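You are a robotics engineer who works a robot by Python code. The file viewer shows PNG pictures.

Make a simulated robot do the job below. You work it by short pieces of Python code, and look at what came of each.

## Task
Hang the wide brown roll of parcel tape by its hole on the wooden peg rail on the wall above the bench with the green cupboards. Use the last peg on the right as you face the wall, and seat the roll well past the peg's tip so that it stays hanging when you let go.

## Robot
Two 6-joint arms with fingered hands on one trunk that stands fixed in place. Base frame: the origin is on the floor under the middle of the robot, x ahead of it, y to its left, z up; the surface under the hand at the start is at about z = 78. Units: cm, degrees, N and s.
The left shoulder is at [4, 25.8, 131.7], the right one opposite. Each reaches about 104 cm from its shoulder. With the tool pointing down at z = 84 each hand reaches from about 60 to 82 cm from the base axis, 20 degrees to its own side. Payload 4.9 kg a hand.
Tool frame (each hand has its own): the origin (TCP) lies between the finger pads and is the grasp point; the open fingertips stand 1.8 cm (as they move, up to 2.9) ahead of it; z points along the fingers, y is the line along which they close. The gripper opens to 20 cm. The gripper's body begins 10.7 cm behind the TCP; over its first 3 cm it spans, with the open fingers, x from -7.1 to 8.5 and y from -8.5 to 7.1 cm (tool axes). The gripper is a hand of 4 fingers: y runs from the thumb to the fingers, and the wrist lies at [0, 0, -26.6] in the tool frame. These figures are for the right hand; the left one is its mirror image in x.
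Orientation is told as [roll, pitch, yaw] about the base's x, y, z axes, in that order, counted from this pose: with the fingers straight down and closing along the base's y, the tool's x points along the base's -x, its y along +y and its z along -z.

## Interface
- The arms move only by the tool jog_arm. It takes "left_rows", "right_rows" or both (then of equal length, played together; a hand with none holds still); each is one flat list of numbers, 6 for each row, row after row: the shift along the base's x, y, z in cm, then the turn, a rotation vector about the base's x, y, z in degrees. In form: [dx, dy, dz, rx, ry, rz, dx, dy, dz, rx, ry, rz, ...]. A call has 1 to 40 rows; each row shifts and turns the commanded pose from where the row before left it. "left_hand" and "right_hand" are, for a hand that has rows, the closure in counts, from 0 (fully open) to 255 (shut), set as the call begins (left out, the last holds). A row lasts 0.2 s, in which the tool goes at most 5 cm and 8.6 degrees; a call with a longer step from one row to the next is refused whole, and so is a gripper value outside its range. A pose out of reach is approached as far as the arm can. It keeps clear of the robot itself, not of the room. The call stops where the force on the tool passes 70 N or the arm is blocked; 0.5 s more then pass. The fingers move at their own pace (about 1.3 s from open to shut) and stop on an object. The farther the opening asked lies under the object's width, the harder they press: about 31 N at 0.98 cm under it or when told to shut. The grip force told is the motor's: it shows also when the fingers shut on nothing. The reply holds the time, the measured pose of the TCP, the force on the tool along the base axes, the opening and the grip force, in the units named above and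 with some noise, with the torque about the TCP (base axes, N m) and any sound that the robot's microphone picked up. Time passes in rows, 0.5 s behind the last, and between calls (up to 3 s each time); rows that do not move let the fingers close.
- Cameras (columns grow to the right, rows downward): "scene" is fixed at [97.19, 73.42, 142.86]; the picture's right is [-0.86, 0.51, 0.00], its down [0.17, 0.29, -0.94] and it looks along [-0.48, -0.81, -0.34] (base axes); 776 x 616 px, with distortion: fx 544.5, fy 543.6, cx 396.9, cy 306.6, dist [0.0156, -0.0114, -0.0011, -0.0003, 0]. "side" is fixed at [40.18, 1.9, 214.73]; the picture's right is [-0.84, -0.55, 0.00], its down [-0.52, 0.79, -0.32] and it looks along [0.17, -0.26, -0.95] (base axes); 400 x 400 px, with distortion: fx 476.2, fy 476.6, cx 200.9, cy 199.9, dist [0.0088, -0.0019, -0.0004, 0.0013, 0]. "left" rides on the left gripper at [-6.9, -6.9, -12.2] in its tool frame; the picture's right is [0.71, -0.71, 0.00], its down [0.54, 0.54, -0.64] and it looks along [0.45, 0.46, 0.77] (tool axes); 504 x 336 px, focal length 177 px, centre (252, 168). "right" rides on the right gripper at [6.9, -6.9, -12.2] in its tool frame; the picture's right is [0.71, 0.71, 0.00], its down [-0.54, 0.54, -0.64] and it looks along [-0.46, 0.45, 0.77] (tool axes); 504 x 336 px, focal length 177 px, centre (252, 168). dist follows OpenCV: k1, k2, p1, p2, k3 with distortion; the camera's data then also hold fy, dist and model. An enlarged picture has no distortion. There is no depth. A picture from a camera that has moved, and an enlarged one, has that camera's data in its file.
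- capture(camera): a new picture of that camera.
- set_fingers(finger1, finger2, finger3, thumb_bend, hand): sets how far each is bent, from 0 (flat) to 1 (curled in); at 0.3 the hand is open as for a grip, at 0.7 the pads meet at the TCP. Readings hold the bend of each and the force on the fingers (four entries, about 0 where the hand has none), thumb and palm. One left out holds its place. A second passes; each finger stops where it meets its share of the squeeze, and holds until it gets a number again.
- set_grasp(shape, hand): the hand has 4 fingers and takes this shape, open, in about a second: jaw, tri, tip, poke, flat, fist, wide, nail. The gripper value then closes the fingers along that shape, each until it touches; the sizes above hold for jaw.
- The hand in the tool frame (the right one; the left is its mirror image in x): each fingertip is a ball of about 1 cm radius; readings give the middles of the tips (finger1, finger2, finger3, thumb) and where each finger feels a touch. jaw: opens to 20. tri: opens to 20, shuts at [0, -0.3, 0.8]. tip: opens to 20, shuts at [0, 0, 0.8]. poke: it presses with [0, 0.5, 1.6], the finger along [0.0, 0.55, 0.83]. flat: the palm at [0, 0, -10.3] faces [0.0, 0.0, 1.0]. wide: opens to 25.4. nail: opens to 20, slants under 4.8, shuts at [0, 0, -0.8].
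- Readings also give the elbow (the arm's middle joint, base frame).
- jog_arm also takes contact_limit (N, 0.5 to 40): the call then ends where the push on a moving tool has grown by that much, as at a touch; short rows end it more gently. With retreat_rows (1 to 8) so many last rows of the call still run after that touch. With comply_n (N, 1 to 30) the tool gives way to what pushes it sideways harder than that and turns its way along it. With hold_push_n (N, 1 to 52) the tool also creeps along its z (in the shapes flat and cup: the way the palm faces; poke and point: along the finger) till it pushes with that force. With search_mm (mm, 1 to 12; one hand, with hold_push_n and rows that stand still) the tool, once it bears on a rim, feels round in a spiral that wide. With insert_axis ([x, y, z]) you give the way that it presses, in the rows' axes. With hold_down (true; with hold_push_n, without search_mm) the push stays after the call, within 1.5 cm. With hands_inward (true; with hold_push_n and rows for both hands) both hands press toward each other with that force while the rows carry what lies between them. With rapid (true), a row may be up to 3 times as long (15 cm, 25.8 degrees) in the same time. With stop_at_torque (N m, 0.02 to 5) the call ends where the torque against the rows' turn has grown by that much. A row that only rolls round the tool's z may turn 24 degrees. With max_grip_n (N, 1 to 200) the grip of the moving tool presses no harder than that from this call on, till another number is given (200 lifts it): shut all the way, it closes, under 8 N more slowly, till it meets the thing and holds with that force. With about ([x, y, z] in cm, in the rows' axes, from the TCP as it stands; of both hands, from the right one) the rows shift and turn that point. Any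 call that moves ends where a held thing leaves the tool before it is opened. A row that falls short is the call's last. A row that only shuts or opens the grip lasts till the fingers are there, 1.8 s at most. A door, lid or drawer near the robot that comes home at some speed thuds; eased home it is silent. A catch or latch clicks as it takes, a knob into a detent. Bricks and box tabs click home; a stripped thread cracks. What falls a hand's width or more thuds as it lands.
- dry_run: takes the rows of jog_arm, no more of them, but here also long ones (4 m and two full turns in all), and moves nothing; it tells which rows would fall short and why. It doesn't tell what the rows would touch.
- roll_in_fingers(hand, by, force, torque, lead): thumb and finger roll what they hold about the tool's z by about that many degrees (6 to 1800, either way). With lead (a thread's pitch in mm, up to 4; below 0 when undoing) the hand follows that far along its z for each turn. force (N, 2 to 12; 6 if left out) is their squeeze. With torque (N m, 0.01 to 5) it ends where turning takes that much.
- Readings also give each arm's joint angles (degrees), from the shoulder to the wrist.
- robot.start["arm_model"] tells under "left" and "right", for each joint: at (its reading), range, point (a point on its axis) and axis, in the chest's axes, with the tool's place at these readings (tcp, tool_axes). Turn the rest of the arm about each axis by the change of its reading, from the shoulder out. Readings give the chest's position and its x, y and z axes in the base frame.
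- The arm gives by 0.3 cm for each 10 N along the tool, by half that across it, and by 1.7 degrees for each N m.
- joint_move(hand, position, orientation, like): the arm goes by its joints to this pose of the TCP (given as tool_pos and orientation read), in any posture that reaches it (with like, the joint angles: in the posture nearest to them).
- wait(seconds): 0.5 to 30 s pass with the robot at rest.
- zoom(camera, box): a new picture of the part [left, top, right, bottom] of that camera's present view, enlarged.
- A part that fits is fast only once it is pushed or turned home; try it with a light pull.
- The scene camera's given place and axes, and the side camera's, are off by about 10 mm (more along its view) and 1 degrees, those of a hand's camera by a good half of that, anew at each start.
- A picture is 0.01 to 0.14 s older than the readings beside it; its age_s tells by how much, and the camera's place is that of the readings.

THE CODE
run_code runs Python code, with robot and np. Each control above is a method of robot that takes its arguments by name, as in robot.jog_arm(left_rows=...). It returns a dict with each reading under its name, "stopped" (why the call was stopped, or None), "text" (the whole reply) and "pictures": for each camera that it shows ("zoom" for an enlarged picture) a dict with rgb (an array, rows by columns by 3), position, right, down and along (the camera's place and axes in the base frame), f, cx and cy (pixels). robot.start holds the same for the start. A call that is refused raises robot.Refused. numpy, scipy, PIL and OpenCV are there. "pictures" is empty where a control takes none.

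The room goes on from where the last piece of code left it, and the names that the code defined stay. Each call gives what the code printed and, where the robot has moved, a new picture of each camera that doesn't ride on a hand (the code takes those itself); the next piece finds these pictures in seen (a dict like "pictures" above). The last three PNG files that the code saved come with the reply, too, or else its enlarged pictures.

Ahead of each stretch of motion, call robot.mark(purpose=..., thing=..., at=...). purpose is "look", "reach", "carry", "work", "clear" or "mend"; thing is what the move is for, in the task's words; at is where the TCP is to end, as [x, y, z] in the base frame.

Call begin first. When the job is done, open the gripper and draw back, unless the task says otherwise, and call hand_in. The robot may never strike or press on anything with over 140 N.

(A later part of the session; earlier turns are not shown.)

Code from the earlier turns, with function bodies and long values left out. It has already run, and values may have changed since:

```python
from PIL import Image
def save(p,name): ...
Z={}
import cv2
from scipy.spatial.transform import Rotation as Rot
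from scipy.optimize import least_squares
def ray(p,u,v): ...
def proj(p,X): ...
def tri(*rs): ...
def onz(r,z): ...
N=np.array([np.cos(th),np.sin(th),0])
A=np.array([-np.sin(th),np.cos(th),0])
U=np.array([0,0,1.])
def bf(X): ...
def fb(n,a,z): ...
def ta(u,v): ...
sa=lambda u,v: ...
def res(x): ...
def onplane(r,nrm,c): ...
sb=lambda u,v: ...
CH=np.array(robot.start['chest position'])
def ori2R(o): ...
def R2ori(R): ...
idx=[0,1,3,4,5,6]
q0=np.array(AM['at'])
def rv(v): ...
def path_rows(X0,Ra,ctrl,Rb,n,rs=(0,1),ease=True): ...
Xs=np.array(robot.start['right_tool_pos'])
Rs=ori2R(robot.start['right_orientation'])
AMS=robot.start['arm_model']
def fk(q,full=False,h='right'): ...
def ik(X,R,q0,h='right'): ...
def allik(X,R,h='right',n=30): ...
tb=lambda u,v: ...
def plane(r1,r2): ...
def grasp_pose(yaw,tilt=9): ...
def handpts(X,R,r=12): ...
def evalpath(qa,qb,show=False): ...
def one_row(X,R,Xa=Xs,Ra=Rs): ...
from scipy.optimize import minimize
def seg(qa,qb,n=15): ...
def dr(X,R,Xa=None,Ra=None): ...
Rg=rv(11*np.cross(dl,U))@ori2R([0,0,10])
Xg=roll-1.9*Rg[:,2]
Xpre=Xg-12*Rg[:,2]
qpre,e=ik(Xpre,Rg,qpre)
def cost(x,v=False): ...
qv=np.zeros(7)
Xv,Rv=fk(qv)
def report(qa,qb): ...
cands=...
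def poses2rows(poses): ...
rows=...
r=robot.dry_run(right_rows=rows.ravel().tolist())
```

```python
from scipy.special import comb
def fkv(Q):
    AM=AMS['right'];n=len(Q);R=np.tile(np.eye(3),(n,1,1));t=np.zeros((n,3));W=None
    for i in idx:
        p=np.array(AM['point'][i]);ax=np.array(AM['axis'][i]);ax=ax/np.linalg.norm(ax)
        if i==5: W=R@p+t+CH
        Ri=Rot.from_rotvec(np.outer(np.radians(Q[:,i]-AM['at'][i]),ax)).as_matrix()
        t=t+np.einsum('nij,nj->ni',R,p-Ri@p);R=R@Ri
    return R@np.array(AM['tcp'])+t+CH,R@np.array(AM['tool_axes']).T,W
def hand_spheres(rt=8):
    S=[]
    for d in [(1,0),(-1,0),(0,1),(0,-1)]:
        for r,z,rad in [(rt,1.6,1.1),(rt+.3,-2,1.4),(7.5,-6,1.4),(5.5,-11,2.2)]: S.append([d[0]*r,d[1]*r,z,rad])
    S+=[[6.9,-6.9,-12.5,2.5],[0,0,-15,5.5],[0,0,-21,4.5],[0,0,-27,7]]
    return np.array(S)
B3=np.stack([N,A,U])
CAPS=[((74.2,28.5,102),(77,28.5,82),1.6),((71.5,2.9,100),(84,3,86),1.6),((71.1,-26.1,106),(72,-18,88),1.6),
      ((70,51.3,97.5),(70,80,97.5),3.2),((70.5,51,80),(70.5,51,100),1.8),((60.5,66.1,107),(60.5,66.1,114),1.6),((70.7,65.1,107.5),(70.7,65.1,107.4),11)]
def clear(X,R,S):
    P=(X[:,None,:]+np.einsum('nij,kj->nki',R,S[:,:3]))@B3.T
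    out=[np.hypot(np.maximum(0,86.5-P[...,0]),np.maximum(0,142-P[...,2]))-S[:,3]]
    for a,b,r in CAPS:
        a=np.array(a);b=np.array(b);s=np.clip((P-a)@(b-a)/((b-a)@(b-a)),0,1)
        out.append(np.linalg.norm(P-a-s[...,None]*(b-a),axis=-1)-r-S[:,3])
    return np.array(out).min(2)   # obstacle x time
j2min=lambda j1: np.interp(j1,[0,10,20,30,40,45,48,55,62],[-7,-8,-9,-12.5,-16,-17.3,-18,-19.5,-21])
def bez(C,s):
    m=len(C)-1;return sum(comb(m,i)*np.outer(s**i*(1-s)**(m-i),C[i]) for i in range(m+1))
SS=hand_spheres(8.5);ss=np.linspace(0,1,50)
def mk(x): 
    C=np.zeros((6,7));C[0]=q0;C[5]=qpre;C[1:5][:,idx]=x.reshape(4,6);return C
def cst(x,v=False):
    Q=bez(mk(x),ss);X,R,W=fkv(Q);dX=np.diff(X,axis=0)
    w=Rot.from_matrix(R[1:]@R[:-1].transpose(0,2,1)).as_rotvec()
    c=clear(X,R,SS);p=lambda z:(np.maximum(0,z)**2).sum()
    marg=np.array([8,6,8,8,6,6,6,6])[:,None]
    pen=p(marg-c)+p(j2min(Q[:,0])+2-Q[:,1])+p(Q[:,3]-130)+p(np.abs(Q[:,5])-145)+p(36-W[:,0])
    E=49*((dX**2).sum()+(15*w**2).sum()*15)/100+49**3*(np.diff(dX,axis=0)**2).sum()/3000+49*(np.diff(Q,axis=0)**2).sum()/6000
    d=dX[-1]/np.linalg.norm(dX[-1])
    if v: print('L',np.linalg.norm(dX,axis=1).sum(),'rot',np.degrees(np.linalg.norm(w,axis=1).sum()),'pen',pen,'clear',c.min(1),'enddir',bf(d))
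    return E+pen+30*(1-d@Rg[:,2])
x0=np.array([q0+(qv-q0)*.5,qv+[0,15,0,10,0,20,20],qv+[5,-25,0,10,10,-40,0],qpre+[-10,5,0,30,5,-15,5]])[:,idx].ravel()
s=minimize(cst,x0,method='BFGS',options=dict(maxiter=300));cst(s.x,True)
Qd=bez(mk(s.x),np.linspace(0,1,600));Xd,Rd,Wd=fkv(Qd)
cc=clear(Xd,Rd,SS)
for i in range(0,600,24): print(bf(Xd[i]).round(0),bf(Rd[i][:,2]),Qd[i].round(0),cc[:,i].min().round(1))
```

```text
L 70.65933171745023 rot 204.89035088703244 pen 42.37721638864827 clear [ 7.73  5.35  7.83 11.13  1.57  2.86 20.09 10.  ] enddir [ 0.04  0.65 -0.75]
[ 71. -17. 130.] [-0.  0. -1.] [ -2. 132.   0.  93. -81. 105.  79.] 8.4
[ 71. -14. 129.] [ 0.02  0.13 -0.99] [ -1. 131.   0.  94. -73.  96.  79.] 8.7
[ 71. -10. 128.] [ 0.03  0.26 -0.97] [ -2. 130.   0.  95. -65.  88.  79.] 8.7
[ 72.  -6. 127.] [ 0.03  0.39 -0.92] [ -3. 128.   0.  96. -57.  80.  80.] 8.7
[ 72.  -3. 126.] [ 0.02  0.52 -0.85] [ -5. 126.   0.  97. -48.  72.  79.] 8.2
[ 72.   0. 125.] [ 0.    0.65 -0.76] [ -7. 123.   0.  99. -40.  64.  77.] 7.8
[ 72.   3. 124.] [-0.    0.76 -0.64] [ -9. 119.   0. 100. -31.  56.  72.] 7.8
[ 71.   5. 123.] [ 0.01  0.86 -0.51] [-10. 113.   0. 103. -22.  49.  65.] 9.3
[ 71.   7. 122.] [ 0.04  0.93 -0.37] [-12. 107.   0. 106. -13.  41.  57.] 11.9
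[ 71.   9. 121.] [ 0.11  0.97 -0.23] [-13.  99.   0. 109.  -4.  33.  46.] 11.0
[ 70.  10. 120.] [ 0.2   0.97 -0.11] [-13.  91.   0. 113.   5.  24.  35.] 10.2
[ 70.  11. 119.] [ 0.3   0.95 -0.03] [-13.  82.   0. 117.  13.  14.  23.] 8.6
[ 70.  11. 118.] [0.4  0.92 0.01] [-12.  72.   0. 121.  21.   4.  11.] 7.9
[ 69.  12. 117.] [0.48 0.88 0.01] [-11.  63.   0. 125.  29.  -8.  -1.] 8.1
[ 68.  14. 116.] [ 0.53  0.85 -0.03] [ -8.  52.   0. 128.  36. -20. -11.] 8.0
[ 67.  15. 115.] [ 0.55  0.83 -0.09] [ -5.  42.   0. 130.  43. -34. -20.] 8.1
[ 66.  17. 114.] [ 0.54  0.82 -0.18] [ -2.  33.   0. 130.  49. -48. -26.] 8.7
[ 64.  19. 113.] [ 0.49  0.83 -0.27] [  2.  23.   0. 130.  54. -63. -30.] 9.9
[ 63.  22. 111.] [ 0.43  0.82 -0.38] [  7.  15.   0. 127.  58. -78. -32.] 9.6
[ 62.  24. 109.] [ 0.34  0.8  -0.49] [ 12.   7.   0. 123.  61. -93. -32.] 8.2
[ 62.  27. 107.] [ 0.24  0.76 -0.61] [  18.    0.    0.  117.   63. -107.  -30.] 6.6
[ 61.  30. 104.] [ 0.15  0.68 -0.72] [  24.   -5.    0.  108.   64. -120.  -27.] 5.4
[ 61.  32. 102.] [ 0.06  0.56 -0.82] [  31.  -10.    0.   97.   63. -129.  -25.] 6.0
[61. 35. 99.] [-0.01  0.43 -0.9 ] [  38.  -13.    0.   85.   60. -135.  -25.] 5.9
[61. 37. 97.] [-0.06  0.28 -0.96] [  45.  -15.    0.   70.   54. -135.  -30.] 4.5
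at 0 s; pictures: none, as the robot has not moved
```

```python
Xpre=Xg-9.5*Rg[:,2]-2.0*A-0.7*N
qpre,e=ik(Xpre,Rg,qpre);print(Xpre,qpre,e,j2min(qpre[0]))
SS=hand_spheres(7.75)
s=minimize(cst,s.x,method='BFGS',options=dict(maxiter=300));cst(s.x,True)
Qd=bez(mk(s.x),np.linspace(0,1,1200));Xd,Rd,Wd=fkv(Qd);cc=clear(Xd,Rd,SS)
def resample(Xd,Rd,n,ease=(True,True),Q=None):
    dX=np.linalg.norm(np.diff(Xd,axis=0),axis=1)/4.5
    dR=np.degrees(Rot.from_matrix(Rd[1:]@Rd[:-1].transpose(0,2,1)).magnitude())/8
    m=np.hypot(dX,dR)
    if Q is not None: m=np.maximum(m,np.abs(np.diff(Q,axis=0)).max(1)/11)
    L=np.r_[0,np.cumsum(m)]
    w=np.ones(n)
    if ease[0]: w[:2]=[.4,.75]
    if ease[1]: w[-3:]=[.8,.55,.3]
    u=np.r_[0,np.cumsum(w)]/w.sum()*L[-1]
    ii=np.clip(np.searchsorted(L,u),0,len(L)-1);ii[-1]=len(L)-1
    return ii
ii=resample(Xd,Rd,36,Q=Qd)
poses=[(Xs,Rs)]+[(Xd[i],Rd[i]) for i in ii[1:]]
rowsA=poses2rows(poses)
for k,i in enumerate(ii): print(k,bf(Xd[i]).round(0),Qd[i].round(0),cc[:,i].min().round(1),(Qd[i,1]-j2min(Qd[i,0])).round(1))
print(np.linalg.norm(rowsA[:,:3],axis=1).max().round(1),np.linalg.norm(rowsA[:,3:],axis=1).max().round(1))
print(robot.dry_run(right_rows=rowsA.ravel().tolist())['text'])
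Z['s_h0']=robot.zoom(camera='scene',box=[235,110,365,210])['pictures']['zoom'];save(Z['s_h0'],'s_h0.png')
Z['s_l0']=robot.zoom(camera='scene',box=[590,150,776,290])['pictures']['zoom'];save(Z['s_l0'],'s_l0.png')
Z['t_h0']=robot.zoom(camera='side',box=[255,30,375,150])['pictures']['zoom'];Image.fromarray(Z['t_h0']['rgb']).resize((800,800),Image.LANCZOS).save('t_h0.png')
def tips(r,h='right'):
    return np.array(r[h+'_tool_pos'])+np.array(r[h+'_fingertips'])@ori2R(r[h+'_orientation']).T
print(proj(Z['s_h0'],tips(robot.start)));print(proj(Z['s_l0'],tips(robot.start,'left')));print(2*proj(Z['t_h0'],tips(robot.start)))
```

```text
[71.43 -3.29 91.89] [  46.72  -16.79    0.     59.11   45.72 -129.76  -41.44] 5.6741901378443e-14 -17.701927443172195
L 71.09384560254003 rot 203.78313110222118 pen 5.670903943660393 clear [ 7.72  5.41  7.89 10.93  4.6   5.39 22.47 12.47] enddir [-0.03  0.53 -0.85]
0 [ 71. -17. 130.] [ -2. 132.   0.  93. -81. 105.  79.] 8.4 139.1
1 [ 71. -16. 129.] [ -2. 132.   0.  93. -79. 102.  79.] 8.6 139.2
2 [ 71. -14. 129.] [ -2. 132.   0.  94. -74.  97.  80.] 8.7 139.1
3 [ 71. -11. 128.] [ -3. 132.   0.  95. -68.  91.  80.] 8.8 138.7
4 [ 71.  -9. 128.] [ -3. 131.   0.  96. -62.  85.  80.] 8.8 137.9
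5 [ 71.  -6. 127.] [ -4. 130.   0.  96. -56.  79.  79.] 8.8 136.6
6 [ 72.  -4. 126.] [ -5. 128.   0.  97. -50.  74.  78.] 8.4 134.9
7 [ 72.  -1. 126.] [ -6. 126.   0.  98. -44.  69.  76.] 8.0 132.7
8 [ 71.   1. 125.] [ -7. 123.   0.  99. -38.  64.  73.] 7.8 129.9
9 [ 71.   3. 124.] [ -8. 120.   0. 100. -32.  59.  69.] 7.7 126.8
10 [ 71.   4. 123.] [ -9. 116.   0. 101. -26.  54.  64.] 8.3 123.0
11 [ 71.   6. 123.] [-10. 112.   0. 103. -20.  48.  59.] 9.9 118.6
12 [ 71.   7. 122.] [-11. 107.   0. 106. -13.  42.  52.] 12.5 113.6
13 [ 70.   8. 121.] [-12. 101.   0. 108.  -7.  36.  45.] 12.3 107.9
14 [ 70.   9. 120.] [-13.  94.   0. 111.   0.  29.  36.] 11.4 101.3
15 [ 70.  10. 120.] [-13.  86.   0. 115.   8.  21.  26.] 9.3 93.5
16 [ 69.  11. 119.] [-13.  78.   0. 119.  15.  12.  16.] 8.1 84.8
17 [ 69.  12. 118.] [-12.  69.   0. 122.  23.   2.   5.] 7.9 75.9
18 [ 68.  13. 117.] [-11.  60.   0. 126.  30.  -9.  -5.] 8.0 67.0
19 [ 67.  14. 116.] [-10.  52.   0. 128.  36. -19. -13.] 7.9 58.7
20 [ 66.  15. 115.] [ -8.  44.   0. 129.  42. -30. -20.] 8.0 51.1
21 [ 66.  16. 113.] [ -5.  37.   0. 130.  47. -40. -26.] 8.4 44.0
22 [ 65.  18. 112.] [ -2.  30.   0. 130.  51. -51. -30.] 8.9 37.2
23 [ 64.  19. 111.] [  0.  24.   0. 129.  55. -61. -34.] 9.6 31.0
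24 [ 63.  21. 110.] [  4.  18.   0. 127.  59. -72. -37.] 9.8 25.4
25 [ 62.  23. 108.] [  8.  13.   0. 125.  61. -83. -38.] 8.6 20.3
26 [ 62.  25. 107.] [ 11.   8.   0. 121.  64. -93. -39.] 7.7 15.7
27 [ 62.  27. 105.] [  15.    3.    0.  116.   65. -102.  -39.] 6.2 11.7
28 [ 61.  28. 103.] [  19.   -1.    0.  111.   66. -110.  -39.] 5.6 8.3
29 [ 61.  30. 102.] [  23.   -4.    0.  105.   66. -117.  -38.] 5.9 6.2
30 [ 61.  32. 100.] [  27.   -7.    0.   99.   65. -124.  -37.] 6.3 4.7
31 [61. 33. 99.] [  31.   -9.    0.   92.   63. -128.  -36.] 6.1 3.5
32 [61. 35. 97.] [  36.  -12.    0.   84.   61. -132.  -36.] 5.8 2.7
33 [61. 36. 95.] [  40.  -14.    0.   75.   56. -133.  -37.] 5.5 2.1
34 [61. 37. 94.] [  43.  -15.    0.   68.   52. -133.  -38.] 5.4 1.5
35 [60. 38. 92.] [  46.  -16.    0.   62.   48. -131.  -40.] 4.8 1.1
36 [60. 38. 92.] [  47.  -17.    0.   59.   46. -130.  -41.] 4.6 0.9
2.9 7.4
every row is in reach
right fingertips at the last pose, as now bent (base frame): [[60.7, -4.9, 90.4], [69.5, 7.4, 93.0], [82.1, -1.3, 91.7], [73.3, -13.8, 89.0]]
[[664.75 370.41]
 [401.98 407.14]
 [116.85 381.4 ]
 [391.23 350.81]]
[[216.08 406.27]
 [886.61 442.6 ]
 [668.95 320.16]
 [137.72 297.4 ]]
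[[675.69 675.42]
 [160.81 608.32]
 [204.43 171.78]
 [698.66 235.07]]
at 0 s; pictures: scene, side, s_h0.png, s_l0.png, t_h0.png
```

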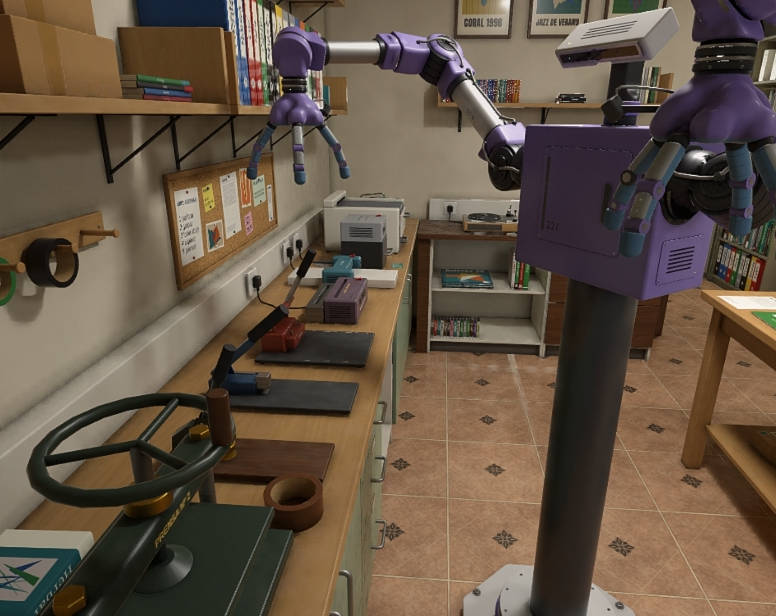

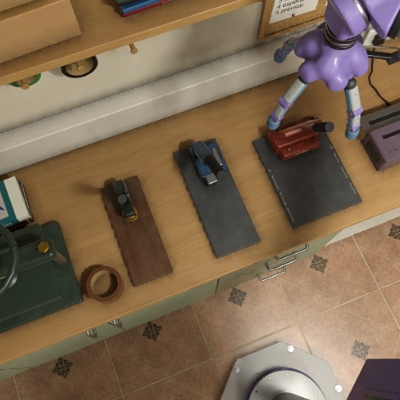

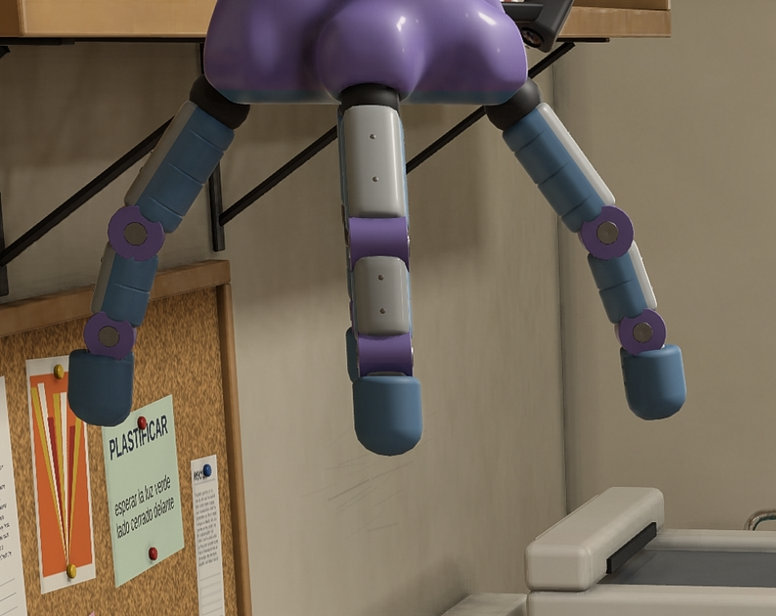

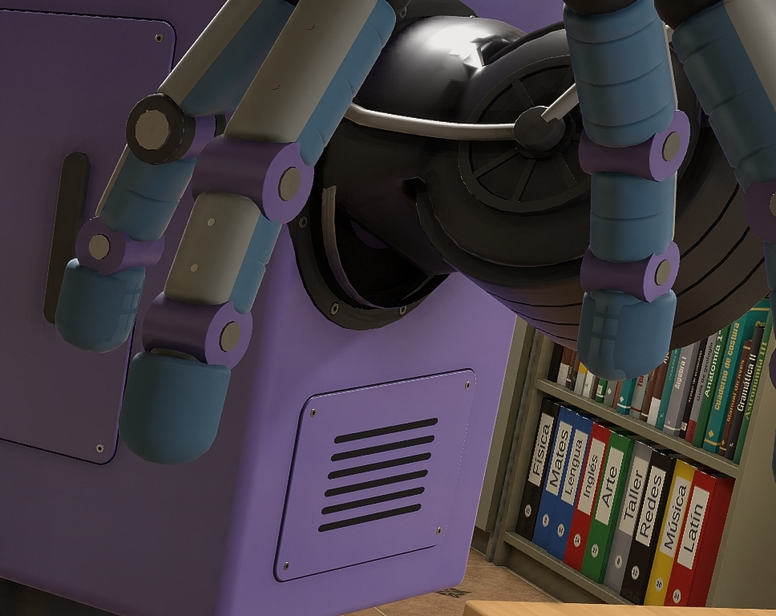

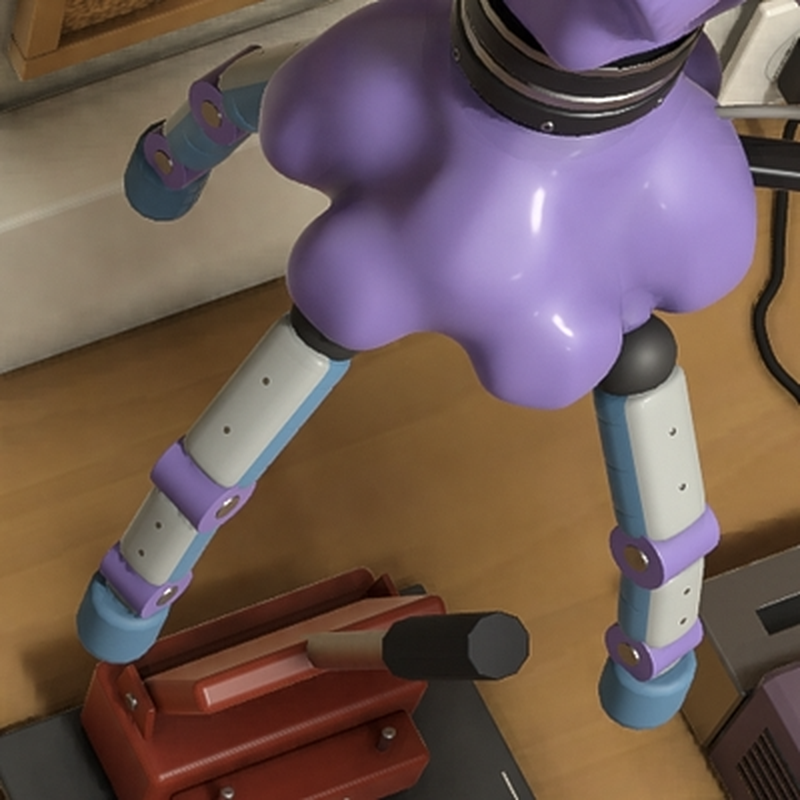

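```python
def camname(p): 
    return 'scene' if abs(p['position'][0]-97.19)<.01 else 'side' if abs(p['position'][2]-214.73)<.01 else 'right'
CAL={'scene':np.zeros(6),'side':np.zeros(6),'right':np.zeros(6)}
def cor(p,cal=None):
    c=(cal or CAL)[camname(p)];M=np.array([p['right'],p['down'],p['along']],float).T
    M2=M@rv(c[3:]);q=dict(p);q['position']=np.array(p['position'])+M@c[:3];q['right'],q['down'],q['along']=M2.T
    return q
tr=tips(robot.start);tl=tips(robot.start,'left')
OBS=[('s_h0',(656,393),tr[0],3),('s_h0',(388,426),tr[1],3),('s_h0',(100,399),tr[2],3),
     ('s_l0',(170,420),tl[0],5),('s_l0',(625,344),tl[2],5),('s_l0',(96,317),tl[3],5),
     ('t_h0',(645/2,692/2),tr[0],2.5),('t_h0',(120/2,628/2),tr[1],2.5),('t_h0',(163/2,185/2),tr[2],2.5)]
PAIRS={'roll':[('s_roll',(377,231),3),('t_roll',(219,195),2)],'peg':[('s_peg',(556,205),2),('t_peg',(316,184),2)],'peg2':[('s_peg',(360,277),2),('t_peg',(102,254),2)],
 'platen':[('s_a',(529,396),2),('t_a',(239/2,547/2),1.5)],'nut':[('s_a',(385,241),2),('t_a',(171/2,349/2),1.5)],'lever':[('s_a',(444,81),2),('t_a',(489/2,153/2),1.5)],
 'board':[('s_a',(629,336),2),('t_a',(540/2,502/2),1.5)],'board2':[('s_a',(647,269),2),('t_a',(692/2,445/2),1.5)],'blue':[('s_a',(548,10),2),('t_b',(248/2,341/2),1.5)],'red':[('s_b',(600,483),2),('t_b',(680/2,148/2),1.5)],
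 'base':[('s_a',(567,443),3),('t_a',(329/2,563/2),2)]}
def bundle():
    global CAL,PT
    names=list(PAIRS);cams=['scene','side','right']
    X0=[tri(*[ray(cor(Z[k]),*uv) for k,uv,_ in PAIRS[n]])[0] for n in names]
    sig={'scene':[.7,.7,1.2,.7,.7,.7],'side':[.7,.7,1.2,.7,.7,.7],'right':[.35,.35,.6,.4,.4,.4]}
    def f(x):
        cal={c:x[6*i:6*i+6] for i,c in enumerate(cams)};P=dict(zip(names,x[18:].reshape(-1,3)))
        C={k:cor(Z[k],cal) for k in set([o[0] for o in OBS]+[o[0] for n in names for o in PAIRS[n]])}
        r=[cal[c]/sig[c] for c in cams]
        r+=[(proj(C[k],X)[0]-uv)/sg for k,uv,X,sg in OBS]
        r+=[(proj(C[k],P[n])[0]-uv)/sg for n in names for k,uv,sg in PAIRS[n]]
        r.append([(P['peg'][2]-P['peg2'][2])/.1,(P['board'][2]-P['board2'][2])/.2])
        return np.concatenate(r)
    s=least_squares(f,np.r_[np.concatenate([CAL[c] for c in cams]),np.ravel(X0)],loss='soft_l1',f_scale=2)
    CAL={c:s.x[6*i:6*i+6] for i,c in enumerate(cams)};PT=dict(zip(names,s.x[18:].reshape(-1,3)))
    sd=np.sqrt(np.diag(np.linalg.inv(s.jac.T@s.jac)))[18:].reshape(-1,3)
    print(CAL,'rms',np.sqrt((s.fun**2).mean()).round(2),'max',np.abs(s.fun).max().round(1))
    for n,d in zip(names,sd): print(n,PT[n],bf(PT[n]),d)
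bundle()
```

```text
{'scene': array([ 0.71,  0.26, -0.84,  0.41,  0.1 , -0.35]), 'side': array([ 0.48, -0.45, -0.35, -0.05,  0.35, -0.12]), 'right': array([-0., -0.,  0., -0., -0.,  0.])} rms 0.57 max 2.3
roll [72.47 -0.7  82.24] [59.83 40.89 82.24] [0.29 0.27 0.27]
peg [ 89.91 -47.6  119.98] [100.97  12.4  119.98] [0.14 0.23 0.21]
peg2 [ 97.52 -36.93 119.96] [101.11  25.51 119.96] [0.16 0.24 0.23]
platen [78.7   8.43 87.86] [59.72 51.94 87.86] [0.32 0.3  0.33]
nut [86.29  0.54 99.52] [70.46 49.82 99.52] [0.28 0.28 0.29]
lever [ 76.33 -19.94 102.67] [ 74.01  27.32 102.67] [0.23 0.26 0.27]
board [65.17 -5.09 79.47] [56.36 33.11 79.47] [0.33 0.34 0.3 ]
board2 [ 58.75 -14.46  79.44] [56.46 21.76 79.44] [0.3  0.33 0.3 ]
blue [ 59.26 -39.45 100.62] [ 71.18   1.55 100.62] [0.21 0.29 0.3 ]
red [ 42.35 -62.9  107.45] [ 70.73 -27.36 107.45] [0.22 0.38 0.36]
base [75.23  6.25 80.15] [58.13 48.17 80.15] [0.36 0.36 0.43]
at 0 s; pictures: none, as the robot has not moved
```

```python
roll=np.array([72.47,-0.7,80.0])
sh=np.array([-.3,-1.15,-.4]);CAPS=[(np.array(a)+sh,np.array(b)+sh,r) for a,b,r in CAPS]
az=np.radians(88);dl=np.array([np.cos(az),np.sin(az),0])
Rg=rv(10*np.cross(dl,U))@ori2R([0,0,10]);Xg=roll-1.9*Rg[:,2]
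print('grasp q',ik(Xg,Rg,qpre))
Xpre=Xg-10*Rg[:,2]-1.8*A-0.5*N
qpre,e=ik(Xpre,Rg,qpre);print(Xpre,qpre,e,j2min(qpre[0]))
s=minimize(cst,s.x,method='BFGS',options=dict(maxiter=300));cst(s.x,True)
Qd=bez(mk(s.x),np.linspace(0,1,1200));Xd,Rd,Wd=fkv(Qd);cc=clear(Xd,Rd,SS)
ii=resample(Xd,Rd,36,Q=Qd)
poses=[(Xs,Rs)]+[(Xd[i],Rd[i]) for i in ii[1:]]
rowsA=poses2rows(poses)
k=int(np.argmax(Qd[ii,1]<27));print(k,Qd[ii[k]],bf(Xd[ii[k]]))
t=robot.dry_run(right_rows=rowsA.ravel().tolist())['text'];print(t)
def show(r):
    print('stopped',r['stopped'],'t',r['time_s'])
    for k in r:
        if k.startswith('right_'): print(k,r[k])
    print([l for l in r['text'].split('\n') if not l.startswith(('left_','right_','chest','time_s'))])
def cap(name,scale=2):
    Z[name]=robot.capture(camera='right')['pictures']['right']
    Image.fromarray(Z[name]['rgb']).resize((504*scale,336*scale),Image.LANCZOS).save(name+'.png')
if t.startswith('every') and cc.min()>4:
    robot.mark(purpose='reach',thing='wide brown roll of parcel tape',at=[round(float(v),1) for v in Xpre])
    r=robot.jog_arm(right_rows=rowsA[:k].ravel().tolist(),right_hand=80);show(r)
    qn=np.array(r['right_joint angles'])
    if r['stopped'] is None and np.abs(qn-Qd[ii[k]]).max()<10:
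        r=robot.jog_arm(right_rows=rowsA[k:].ravel().tolist());show(r)
        cap('h2')
```

```text
grasp q (array([  50.43,  -16.58,    0.  ,   38.11,   32.54, -105.53,  -53.94]), np.float64(4.261276274725784e-12))
[70.96 -3.96 91.72] [  46.75  -16.53    0.     59.02   46.68 -131.92  -40.21] 5.725257681454206e-14 -17.707266944165525
L 70.48211827621667 rot 203.98968214575052 pen 8.743442437874325 clear [ 7.71  5.38  7.86 11.47  4.12  4.89 21.89 11.93] enddir [-0.01  0.52 -0.85]
23 [  0.18  23.77   0.   129.25  55.44 -62.32 -32.33] [ 63.59  19.11 110.51]
every row is in reach
right fingertips at the last pose, as now bent (base frame): [[60.2, -5.6, 90.4], [69.0, 6.8, 92.7], [81.7, -1.9, 91.2], [72.8, -14.4, 88.9]]
stopped None t 5.2
right_tool_pos [63.06, -20.67, 110.47]
right_orientation [67.9, -39.2, -50.0]
right_force [0.8, 0.1, -0.6]
right_torque [-0.04, 0.01, 0.04]
right_opening 13.75
right_grip_force 0.1
right_shape jaw
right_bend [0.43, 0.43, 0.43, 0.43]
right_finger forces [0.0, 0.1, 0.1, 0.0, 0.1, 0.0]
right_fingertips [[7.83, -0.05, 0.77], [-0.02, 7.85, 0.79], [-7.77, -0.07, 0.83], [-0.11, -7.89, 0.83]]
right_joint angles [-0.2, 23.5, 0.0, 129.5, 54.9, -61.9, -32.3]
right_elbow [7.11, -40.62, 97.78]
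["right joints allow a turn about the tool's z of: [200.0, -140.0]"]
stopped None t 8.2
right_tool_pos [70.77, -3.91, 91.63]
right_orientation [9.8, -2.0, 10.0]
right_force [0.2, -1.0, -0.2]
right_torque [0.03, 0.03, 0.0]
right_opening 13.75
right_grip_force 0.0
right_shape jaw
right_bend [0.43, 0.43, 0.43, 0.43]
right_finger forces [0.1, 0.1, 0.0, 0.1, 0.0, 0.1]
right_fingertips [[7.83, -0.05, 0.77], [-0.02, 7.85, 0.79], [-7.77, -0.07, 0.83], [-0.11, -7.89, 0.83]]
right_joint angles [46.8, -16.6, 0.0, 58.8, 46.7, -131.9, -40.4]
right_elbow [32.11, -15.19, 109.58]
["right joints allow a turn about the tool's z of: [210.0, -130.0]"]
at 8 s; pictures: scene, side, h2.png
```

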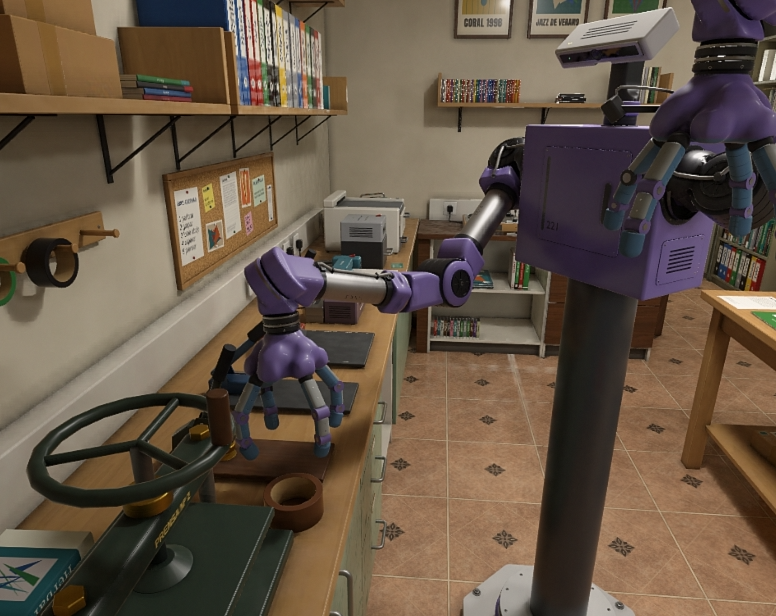

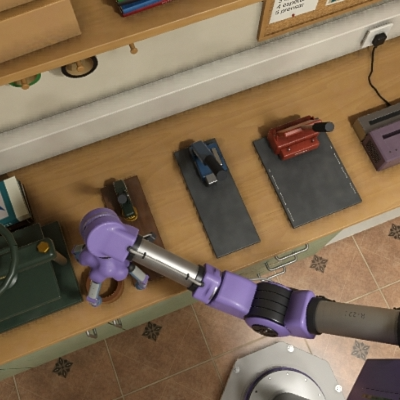

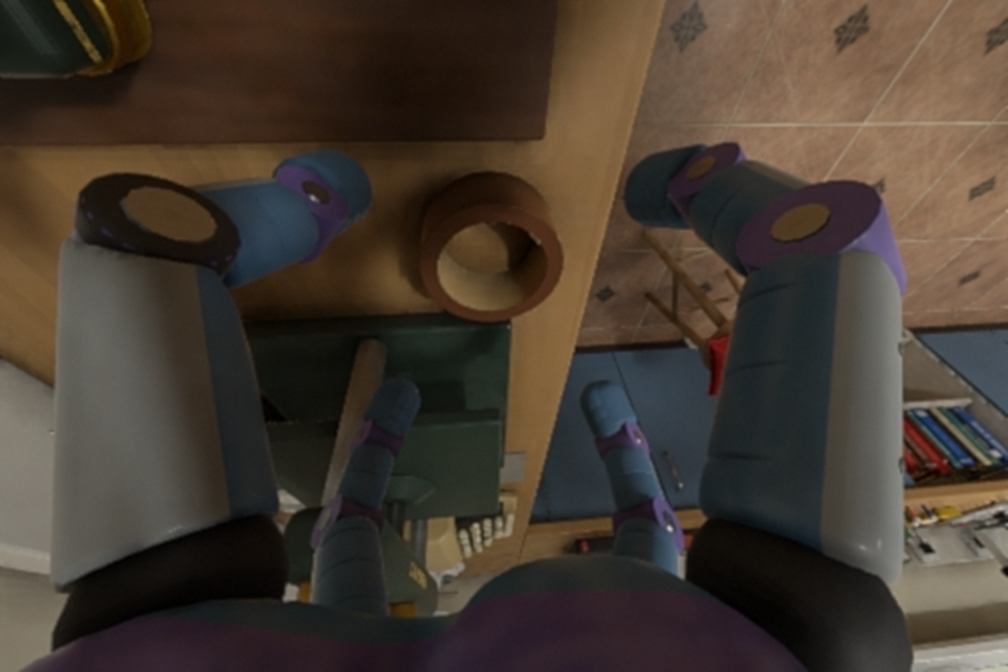

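```python
r2=r
Z['h2z']=robot.zoom(camera='right',box=[130,60,380,227])['pictures']['zoom']
Z['s_h2']=robot.zoom(camera='scene',box=[215,390,385,540])['pictures']['zoom']
Z['t_h2']=robot.zoom(camera='side',box=[60,225,160,325])['pictures']['zoom']
def overlay(k,pts,scale=1,name=None,col=(0,255,0)):
    im=np.array(Image.fromarray(Z[k]['rgb']).resize((Z[k]['rgb'].shape[1]*scale,Z[k]['rgb'].shape[0]*scale),Image.LANCZOS))
    for u,v in (proj(cor(Z[k]),pts)+.5)*scale-.5:
        if abs(u)<5000 and abs(v)<5000: cv2.circle(im,(int(round(u)),int(round(v))),2,col,-1)
    Image.fromarray(im).save((name or k)+'.png')
def circ(c,ax,r,n=24):
    ax=ax/np.linalg.norm(ax);e1=np.cross(ax,[.3,.5,.8]);e1/=np.linalg.norm(e1);e2=np.cross(ax,e1)
    t=np.linspace(0,2*np.pi,n,endpoint=False);return c+r*(np.outer(np.cos(t),e1)+np.outer(np.sin(t),e2))
P=np.r_[tips(r2),circ(PT['roll'],U,4.95),circ(PT['roll'],U,3.78),circ(PT['roll']-4.8*U,U,4.95),[PT['board'],PT['base'],PT['platen']]]
overlay('h2z',P,2);overlay('s_h2',P);overlay('t_h2',P,2)
for k,sc in [('h2z',2),('s_h2',1),('t_h2',2)]: print(k,Z[k]['rgb'].shape,proj(cor(Z[k]),tips(r2))*sc)
```

```text
h2z (336, 504, 3) [[803.89 127.65]
 [690.52 549.85]
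 [286.63 545.93]
 [165.32 130.22]]
s_h2 (616, 776, 3) [[515.92 130.7 ]
 [461.34 244.1 ]
 [187.98 254.59]
 [268.95 143.55]]
t_h2 (400, 400, 3) [[616.94 476.26]
 [283.06 598.34]
 [186.68 286.27]
 [505.46 175.26]]
at 8 s; pictures: h2z.png, s_h2.png, t_h2.png
```

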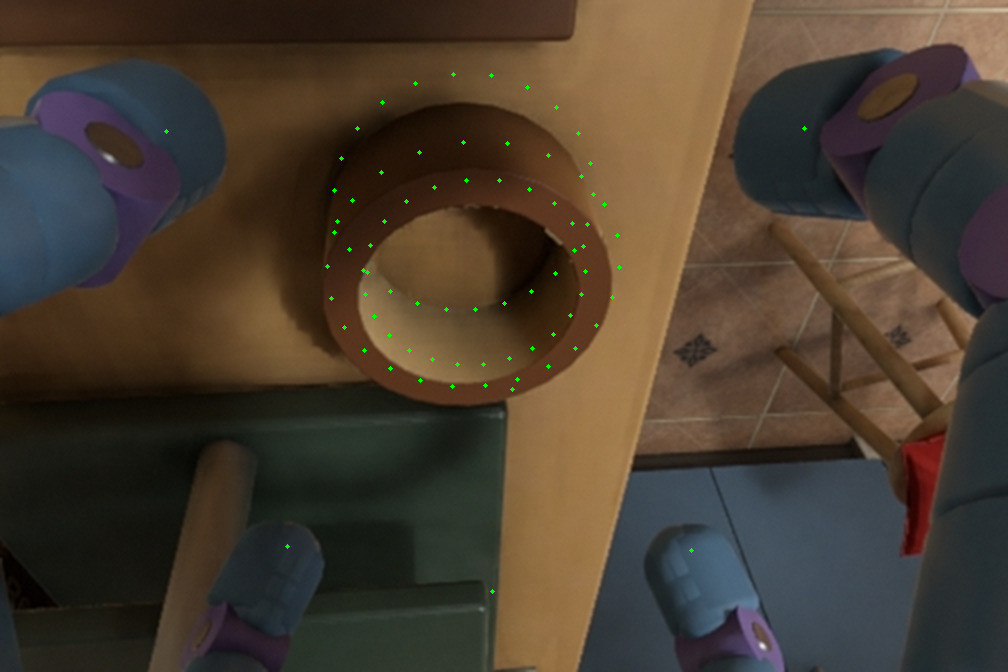

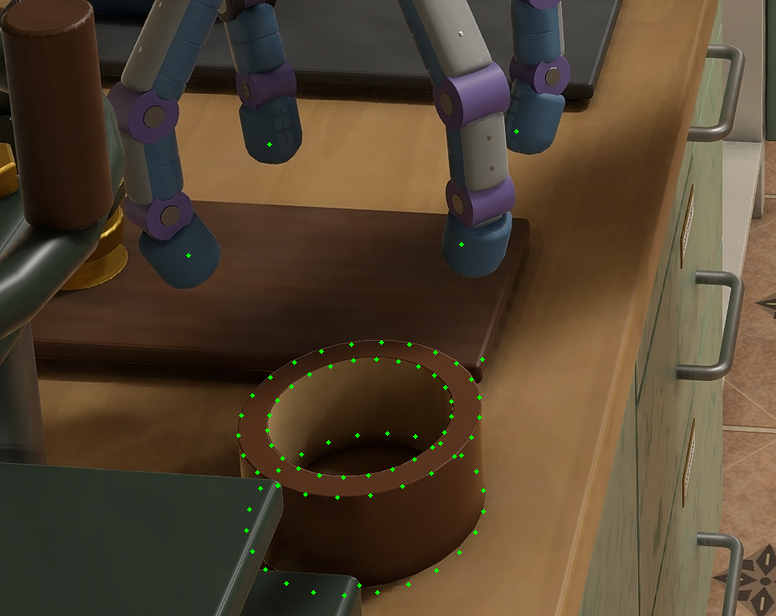

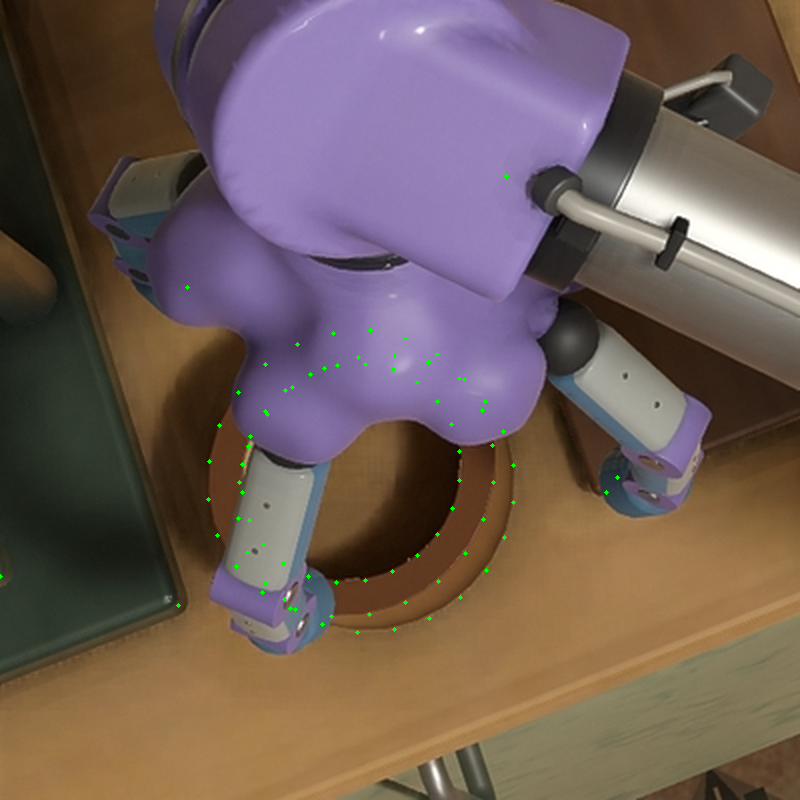

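```python
t2=tips(r2)
h=lambda u,v:(u/2-.25,v/2-.25)
def circ_center_px(k,pts,z):
    P=np.array([onz(ray(cor(Z[k]),*p),z) for p in pts])
    s=least_squares(lambda x:np.linalg.norm(P[:,:2]-x[:2],axis=1)-x[2],[*P[:,:2].mean(0),4])
    print(k,s.x,s.fun);return proj(cor(Z[k]),np.r_[s.x[:2],z])[0]
c1=circ_center_px('h2z',[h(*p) for p in [(358,296),(380,243),(468,205),(545,229),(579,290),(545,355),(468,382),(392,355)]],82.4)
c2=circ_center_px('h2z',[h(*p) for p in [(324,292),(468,169),(612,285),(468,405),(365,376),(570,372)]],82.4)
print(c1,c2)
OBS+=[('s_h2',(531,131),t2[0],4),('s_h2',(473,251),t2[1],4),('s_h2',(191,262),t2[2],4),('s_h2',(272,140),t2[3],4),
      ('t_h2',h(640,478),t2[0],5),('t_h2',h(292,606),t2[1],5),
      ('h2z',h(797,142),t2[0],5),('h2z',h(686,562),t2[1],3),('h2z',h(286,558),t2[2],3),('h2z',h(167,133),t2[3],5)]
PAIRS['roll'].append(('h2z',tuple((c1+c2)/2),1))
PAIRS['board'].append(('h2z',h(571,37),2));PAIRS['base'].append(('h2z',h(503,413),2));PAIRS['platen'].append(('h2z',h(484,590),2))
bundle()
for k,pts in [('h2z',[h(*p) for p in [(324,292),(468,169),(612,285),(468,405),(365,376),(570,372)]]),('t_roll',[(131,196),(309,195),(220,105),(219,285)]),('t_roll',[(152,196),(287,195),(220,126),(219,263)])]: circ_center_px(k,pts,PT['roll'][2])
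for hh in [4.4,4.8,5.0]: print(hh,proj(cor(Z['s_roll']),circ(PT['roll']-hh*U,U,4.95,90))[:,1].max())
P=np.r_[tips(r2),circ(PT['roll'],U,4.95),circ(PT['roll'],U,3.78),circ(PT['roll']-4.8*U,U,4.95),[PT['board'],PT['base'],PT['platen']]]
overlay('h2z',P,2);overlay('s_roll',P)
```

```text
h2z [73.05 -0.2   3.78] [ 0.07  0.06 -0.01 -0.07  0.02  0.05  0.02 -0.13]
h2z [73.1  -0.09  5.03] [-0.02  0.03 -0.09 -0.08  0.03  0.12]
[235.04 151.28] [235.41 152.7 ]
{'scene': array([ 0.54, -0.09, -0.97,  0.22,  0.12, -0.12]), 'side': array([ 0.86, -0.62, -0.44, -0.11,  0.06,  0.12]), 'right': array([ 0.04, -0.16, -0.17,  0.17,  0.05, -0.06])} rms 0.74 max 2.4
roll [72.8  -0.51 82.56] [60.   41.24 82.56] [0.09 0.11 0.12]
peg [ 89.96 -47.6  120.23] [101.02  12.43 120.23] [0.11 0.2  0.15]
peg2 [ 97.6  -36.99 120.22] [101.2   25.51 120.22] [0.1  0.2  0.15]
platen [78.94  8.31 87.79] [59.99 51.98 87.79] [0.15 0.19 0.19]
nut [86.56  0.61 99.83] [70.64 50.02 99.83] [0.14 0.21 0.22]
lever [ 76.55 -19.87 102.89] [ 74.15  27.5  102.89] [0.15 0.22 0.24]
board [65.74 -4.8  79.82] [56.67 33.68 79.82] [0.13 0.14 0.19]
board2 [ 59.12 -14.22  79.74] [56.62 22.16 79.74] [0.18 0.23 0.22]
blue [ 59.45 -39.33 100.74] [ 71.26   1.76 100.74] [0.17 0.26 0.29]
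red [ 42.47 -62.72 107.45] [ 70.71 -27.14 107.45] [0.21 0.35 0.35]
base [75.74  6.48 80.67] [58.41 48.65 80.67] [0.17 0.2  0.22]
h2z [72.8  -0.44  4.97] [-0.01  0.03 -0.08 -0.08  0.03  0.12]
t_roll [72.78 -0.62  4.96] [-0.02 -0.02  0.02  0.02]
t_roll [72.81 -0.61  3.77] [-0.02 -0.02  0.02  0.02]
4.4 465.02008977904165
4.8 475.93771643838636
5.0 481.38432573823025
at 8 s; pictures: h2z.png, s_roll.png
```

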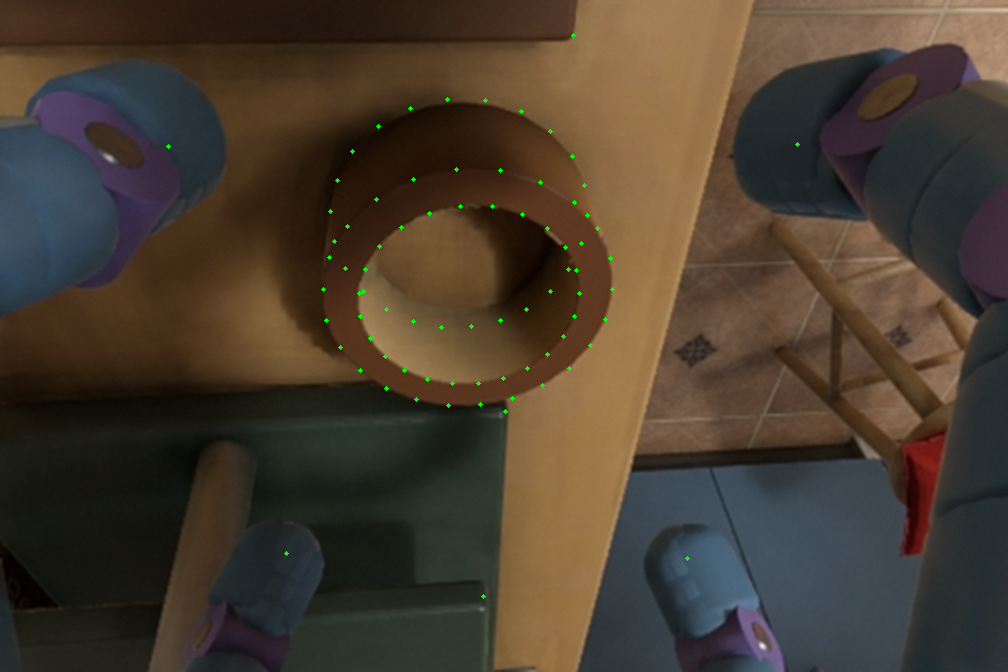

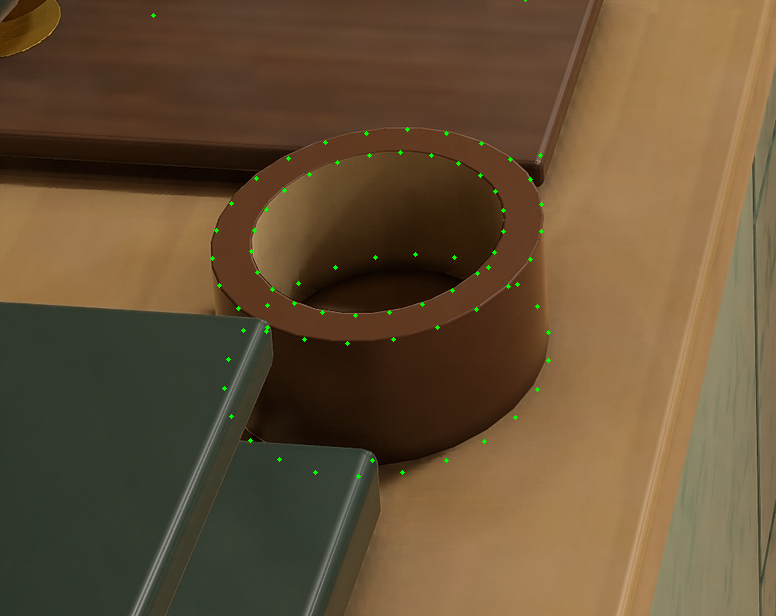

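```python
def cur(r): return np.array(r['right_tool_pos']),ori2R(r['right_orientation'])
Xc,Rc=poses[-1]   # commanded pose
roll=np.array([72.8,-0.5,80.65])
Rg=rv(7.5*np.cross(dl,U))@ori2R([0,0,10]);Xg=roll-0.8*Rg[:,2]
Xcmd=Xg+(Xc-cur(r2)[0])*0.5
rows,ps=path_rows(Xc,Rc,[Xcmd+7.5*U-0.6*A,Xcmd+5*U,Xcmd],Rg,9,rs=(0,.8))
q=np.array(r2['right_joint angles']);SS2=hand_spheres(7.3);SS2[:,2]-=np.where(SS2[:,2]>1,.8,0)
for X,R in ps:
    q,e=ik(X,R,q);tp=X+np.array([[7.25,0,.8],[0,7.25,.8],[-7.25,0,.8],[0,-7.25,.8]])@R.T
    print(X,q.round(1),(q[1]-j2min(q[0])).round(1),'clr',clear(X[None],R[None],SS2).min().round(1),'tip r',np.linalg.norm(tp[:,:2]-roll[:2],axis=1).round(1),'z',tp[:,2].round(1))
t=robot.dry_run(right_rows=rows.ravel().tolist())['text'];print(t)
if t.startswith('every'):
    robot.mark(purpose='reach',thing='wide brown roll of parcel tape',at=[round(float(v),1) for v in Xg])
    r=robot.jog_arm(right_rows=rows.ravel().tolist(),right_hand=95);show(r)
    Xc,Rc=ps[-1]
    if r['stopped'] is None and np.linalg.norm(r['right_force'])<4 and np.linalg.norm(cur(r)[0]-Xg)<.5:
        r=robot.jog_arm(right_rows=[0]*6,right_hand=255,max_grip_n=16);show(r)
    cap('h3');Z['s_h3']=robot.zoom(camera='scene',box=[215,410,385,560])['pictures']['zoom'];save(Z['s_h3'],'s_h3.png')
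```

```text
[70.96 -3.96 91.72] [  46.7  -16.5    0.    59.    46.7 -131.9  -40.2] 1.2 clr 4.5 tip r [10.1  4.8  5.7 10.4] z [90.7 92.2 91.2 89.7]
[71.21 -3.5  91.26] [  47.3  -16.8    0.    57.4   45.2 -130.   -41.2] 1.1 clr 4.0 tip r [9.6 5.1 5.8 9.9] z [90.2 91.7 90.7 89.3]
[71.61 -2.81 90.46] [  48.1  -17.1    0.    54.6   42.9 -126.9  -42.8] 0.9 clr 3.3 tip r [9.  5.5 6.  9.2] z [89.4 90.9 89.9 88.5]
[72.05 -2.04 89.34] [  49.3  -17.5    0.    50.9   40.1 -122.9  -44.7] 0.8 clr 2.7 tip r [8.3 6.  6.4 8.5] z [88.3 89.7 88.8 87.4]
[72.43 -1.38 87.92] [  50.4  -17.8    0.    46.7   37.1 -118.5  -46.7] 0.8 clr 2.5 tip r [7.8 6.5 6.8 7.9] z [86.9 88.2 87.4 86.1]
[72.68 -0.96 86.33] [  51.4  -17.9    0.    42.7   34.4 -114.1  -48.7] 0.9 clr 2.8 tip r [7.4 6.9 7.1 7.5] z [85.3 86.5 85.7 84.5]
[72.82 -0.74 84.74] [  52.2  -17.8    0.    39.    32.2 -110.1  -50.4] 1.1 clr 2.6 tip r [7.3 7.1 7.2 7.3] z [83.7 84.9 84.1 83. ]
[72.87 -0.66 83.31] [  52.8  -17.7    0.    35.9   30.5 -106.7  -52. ] 1.4 clr 2.6 tip r [7.2 7.1 7.3 7.3] z [82.3 83.4 82.7 81.6]
[72.89 -0.63 82.19] [  53.3  -17.5    0.    33.5   29.5 -103.9  -53.3] 1.7 clr 2.5 tip r [7.2 7.1 7.3 7.2] z [81.2 82.3 81.6 80.5]
[72.89 -0.63 81.49] [  53.7  -17.3    0.    31.8   28.8 -102.2  -54.1] 1.9 clr 2.5 tip r [7.2 7.2 7.3 7.2] z [80.5 81.6 80.9 79.8]
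every row is in reach
right fingertips at the last pose, as now bent (base frame): [[65.2, -1.8, 80.4], [71.5, 7.2, 81.6], [80.5, 0.9, 80.8], [74.2, -8.2, 79.6]]
stopped None t 10.4
right_tool_pos [72.88, -0.5, 81.48]
right_orientation [7.5, -1.5, 9.8]
right_force [0.0, 0.0, -0.6]
right_torque [-0.01, 0.04, -0.04]
right_opening 12.47
right_grip_force 0.1
right_shape jaw
right_bend [0.45, 0.45, 0.45, 0.45]
right_finger forces [0.0, 0.0, 0.1, 0.1, 0.1, 0.0]
right_fingertips [[7.2, -0.02, 0.82], [0.0, 7.2, 0.8], [-7.18, 0.0, 0.73], [0.04, -7.18, 0.8]]
right_joint angles [54.0, -17.3, 0.0, 31.2, 28.7, -101.6, -54.2]
right_elbow [34.59, -14.72, 113.77]
["right joints allow a turn about the tool's z of: [220.0, -110.0]"]
stopped None t 12.3
right_tool_pos [72.84, -0.47, 81.44]
right_orientation [7.5, -1.5, 9.8]
right_force [-0.8, -0.6, 0.5]
right_mean force [-0.16, -0.11, 0.21]
right_torque [-0.02, -0.01, 0.04]
right_opening 9.28
right_grip_force 16.0
right_shape jaw
right_bend [0.52, 0.52, 0.52, 0.52]
right_finger forces [12.9, 13.5, 14.0, 0.0, 14.4, 0.0]
right_fingertips [[5.56, -0.03, 0.81], [0.0, 5.55, 0.78], [-5.55, 0.08, 0.78], [0.0, -5.46, 0.78]]
right_touch [[4.87, 0.15, 0.8], [-0.01, 4.86, 0.71], [-4.93, -0.05, 0.68], [-0.04, -4.81, 0.89]]
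right_joint angles [53.9, -17.4, 0.0, 31.3, 28.7, -101.6, -54.1]
right_elbow [34.69, -14.66, 113.21]
["right joints allow a turn about the tool's z of: [220.0, -110.0]"]
at 12 s; pictures: scene, side, h3.png, s_h3.png
```

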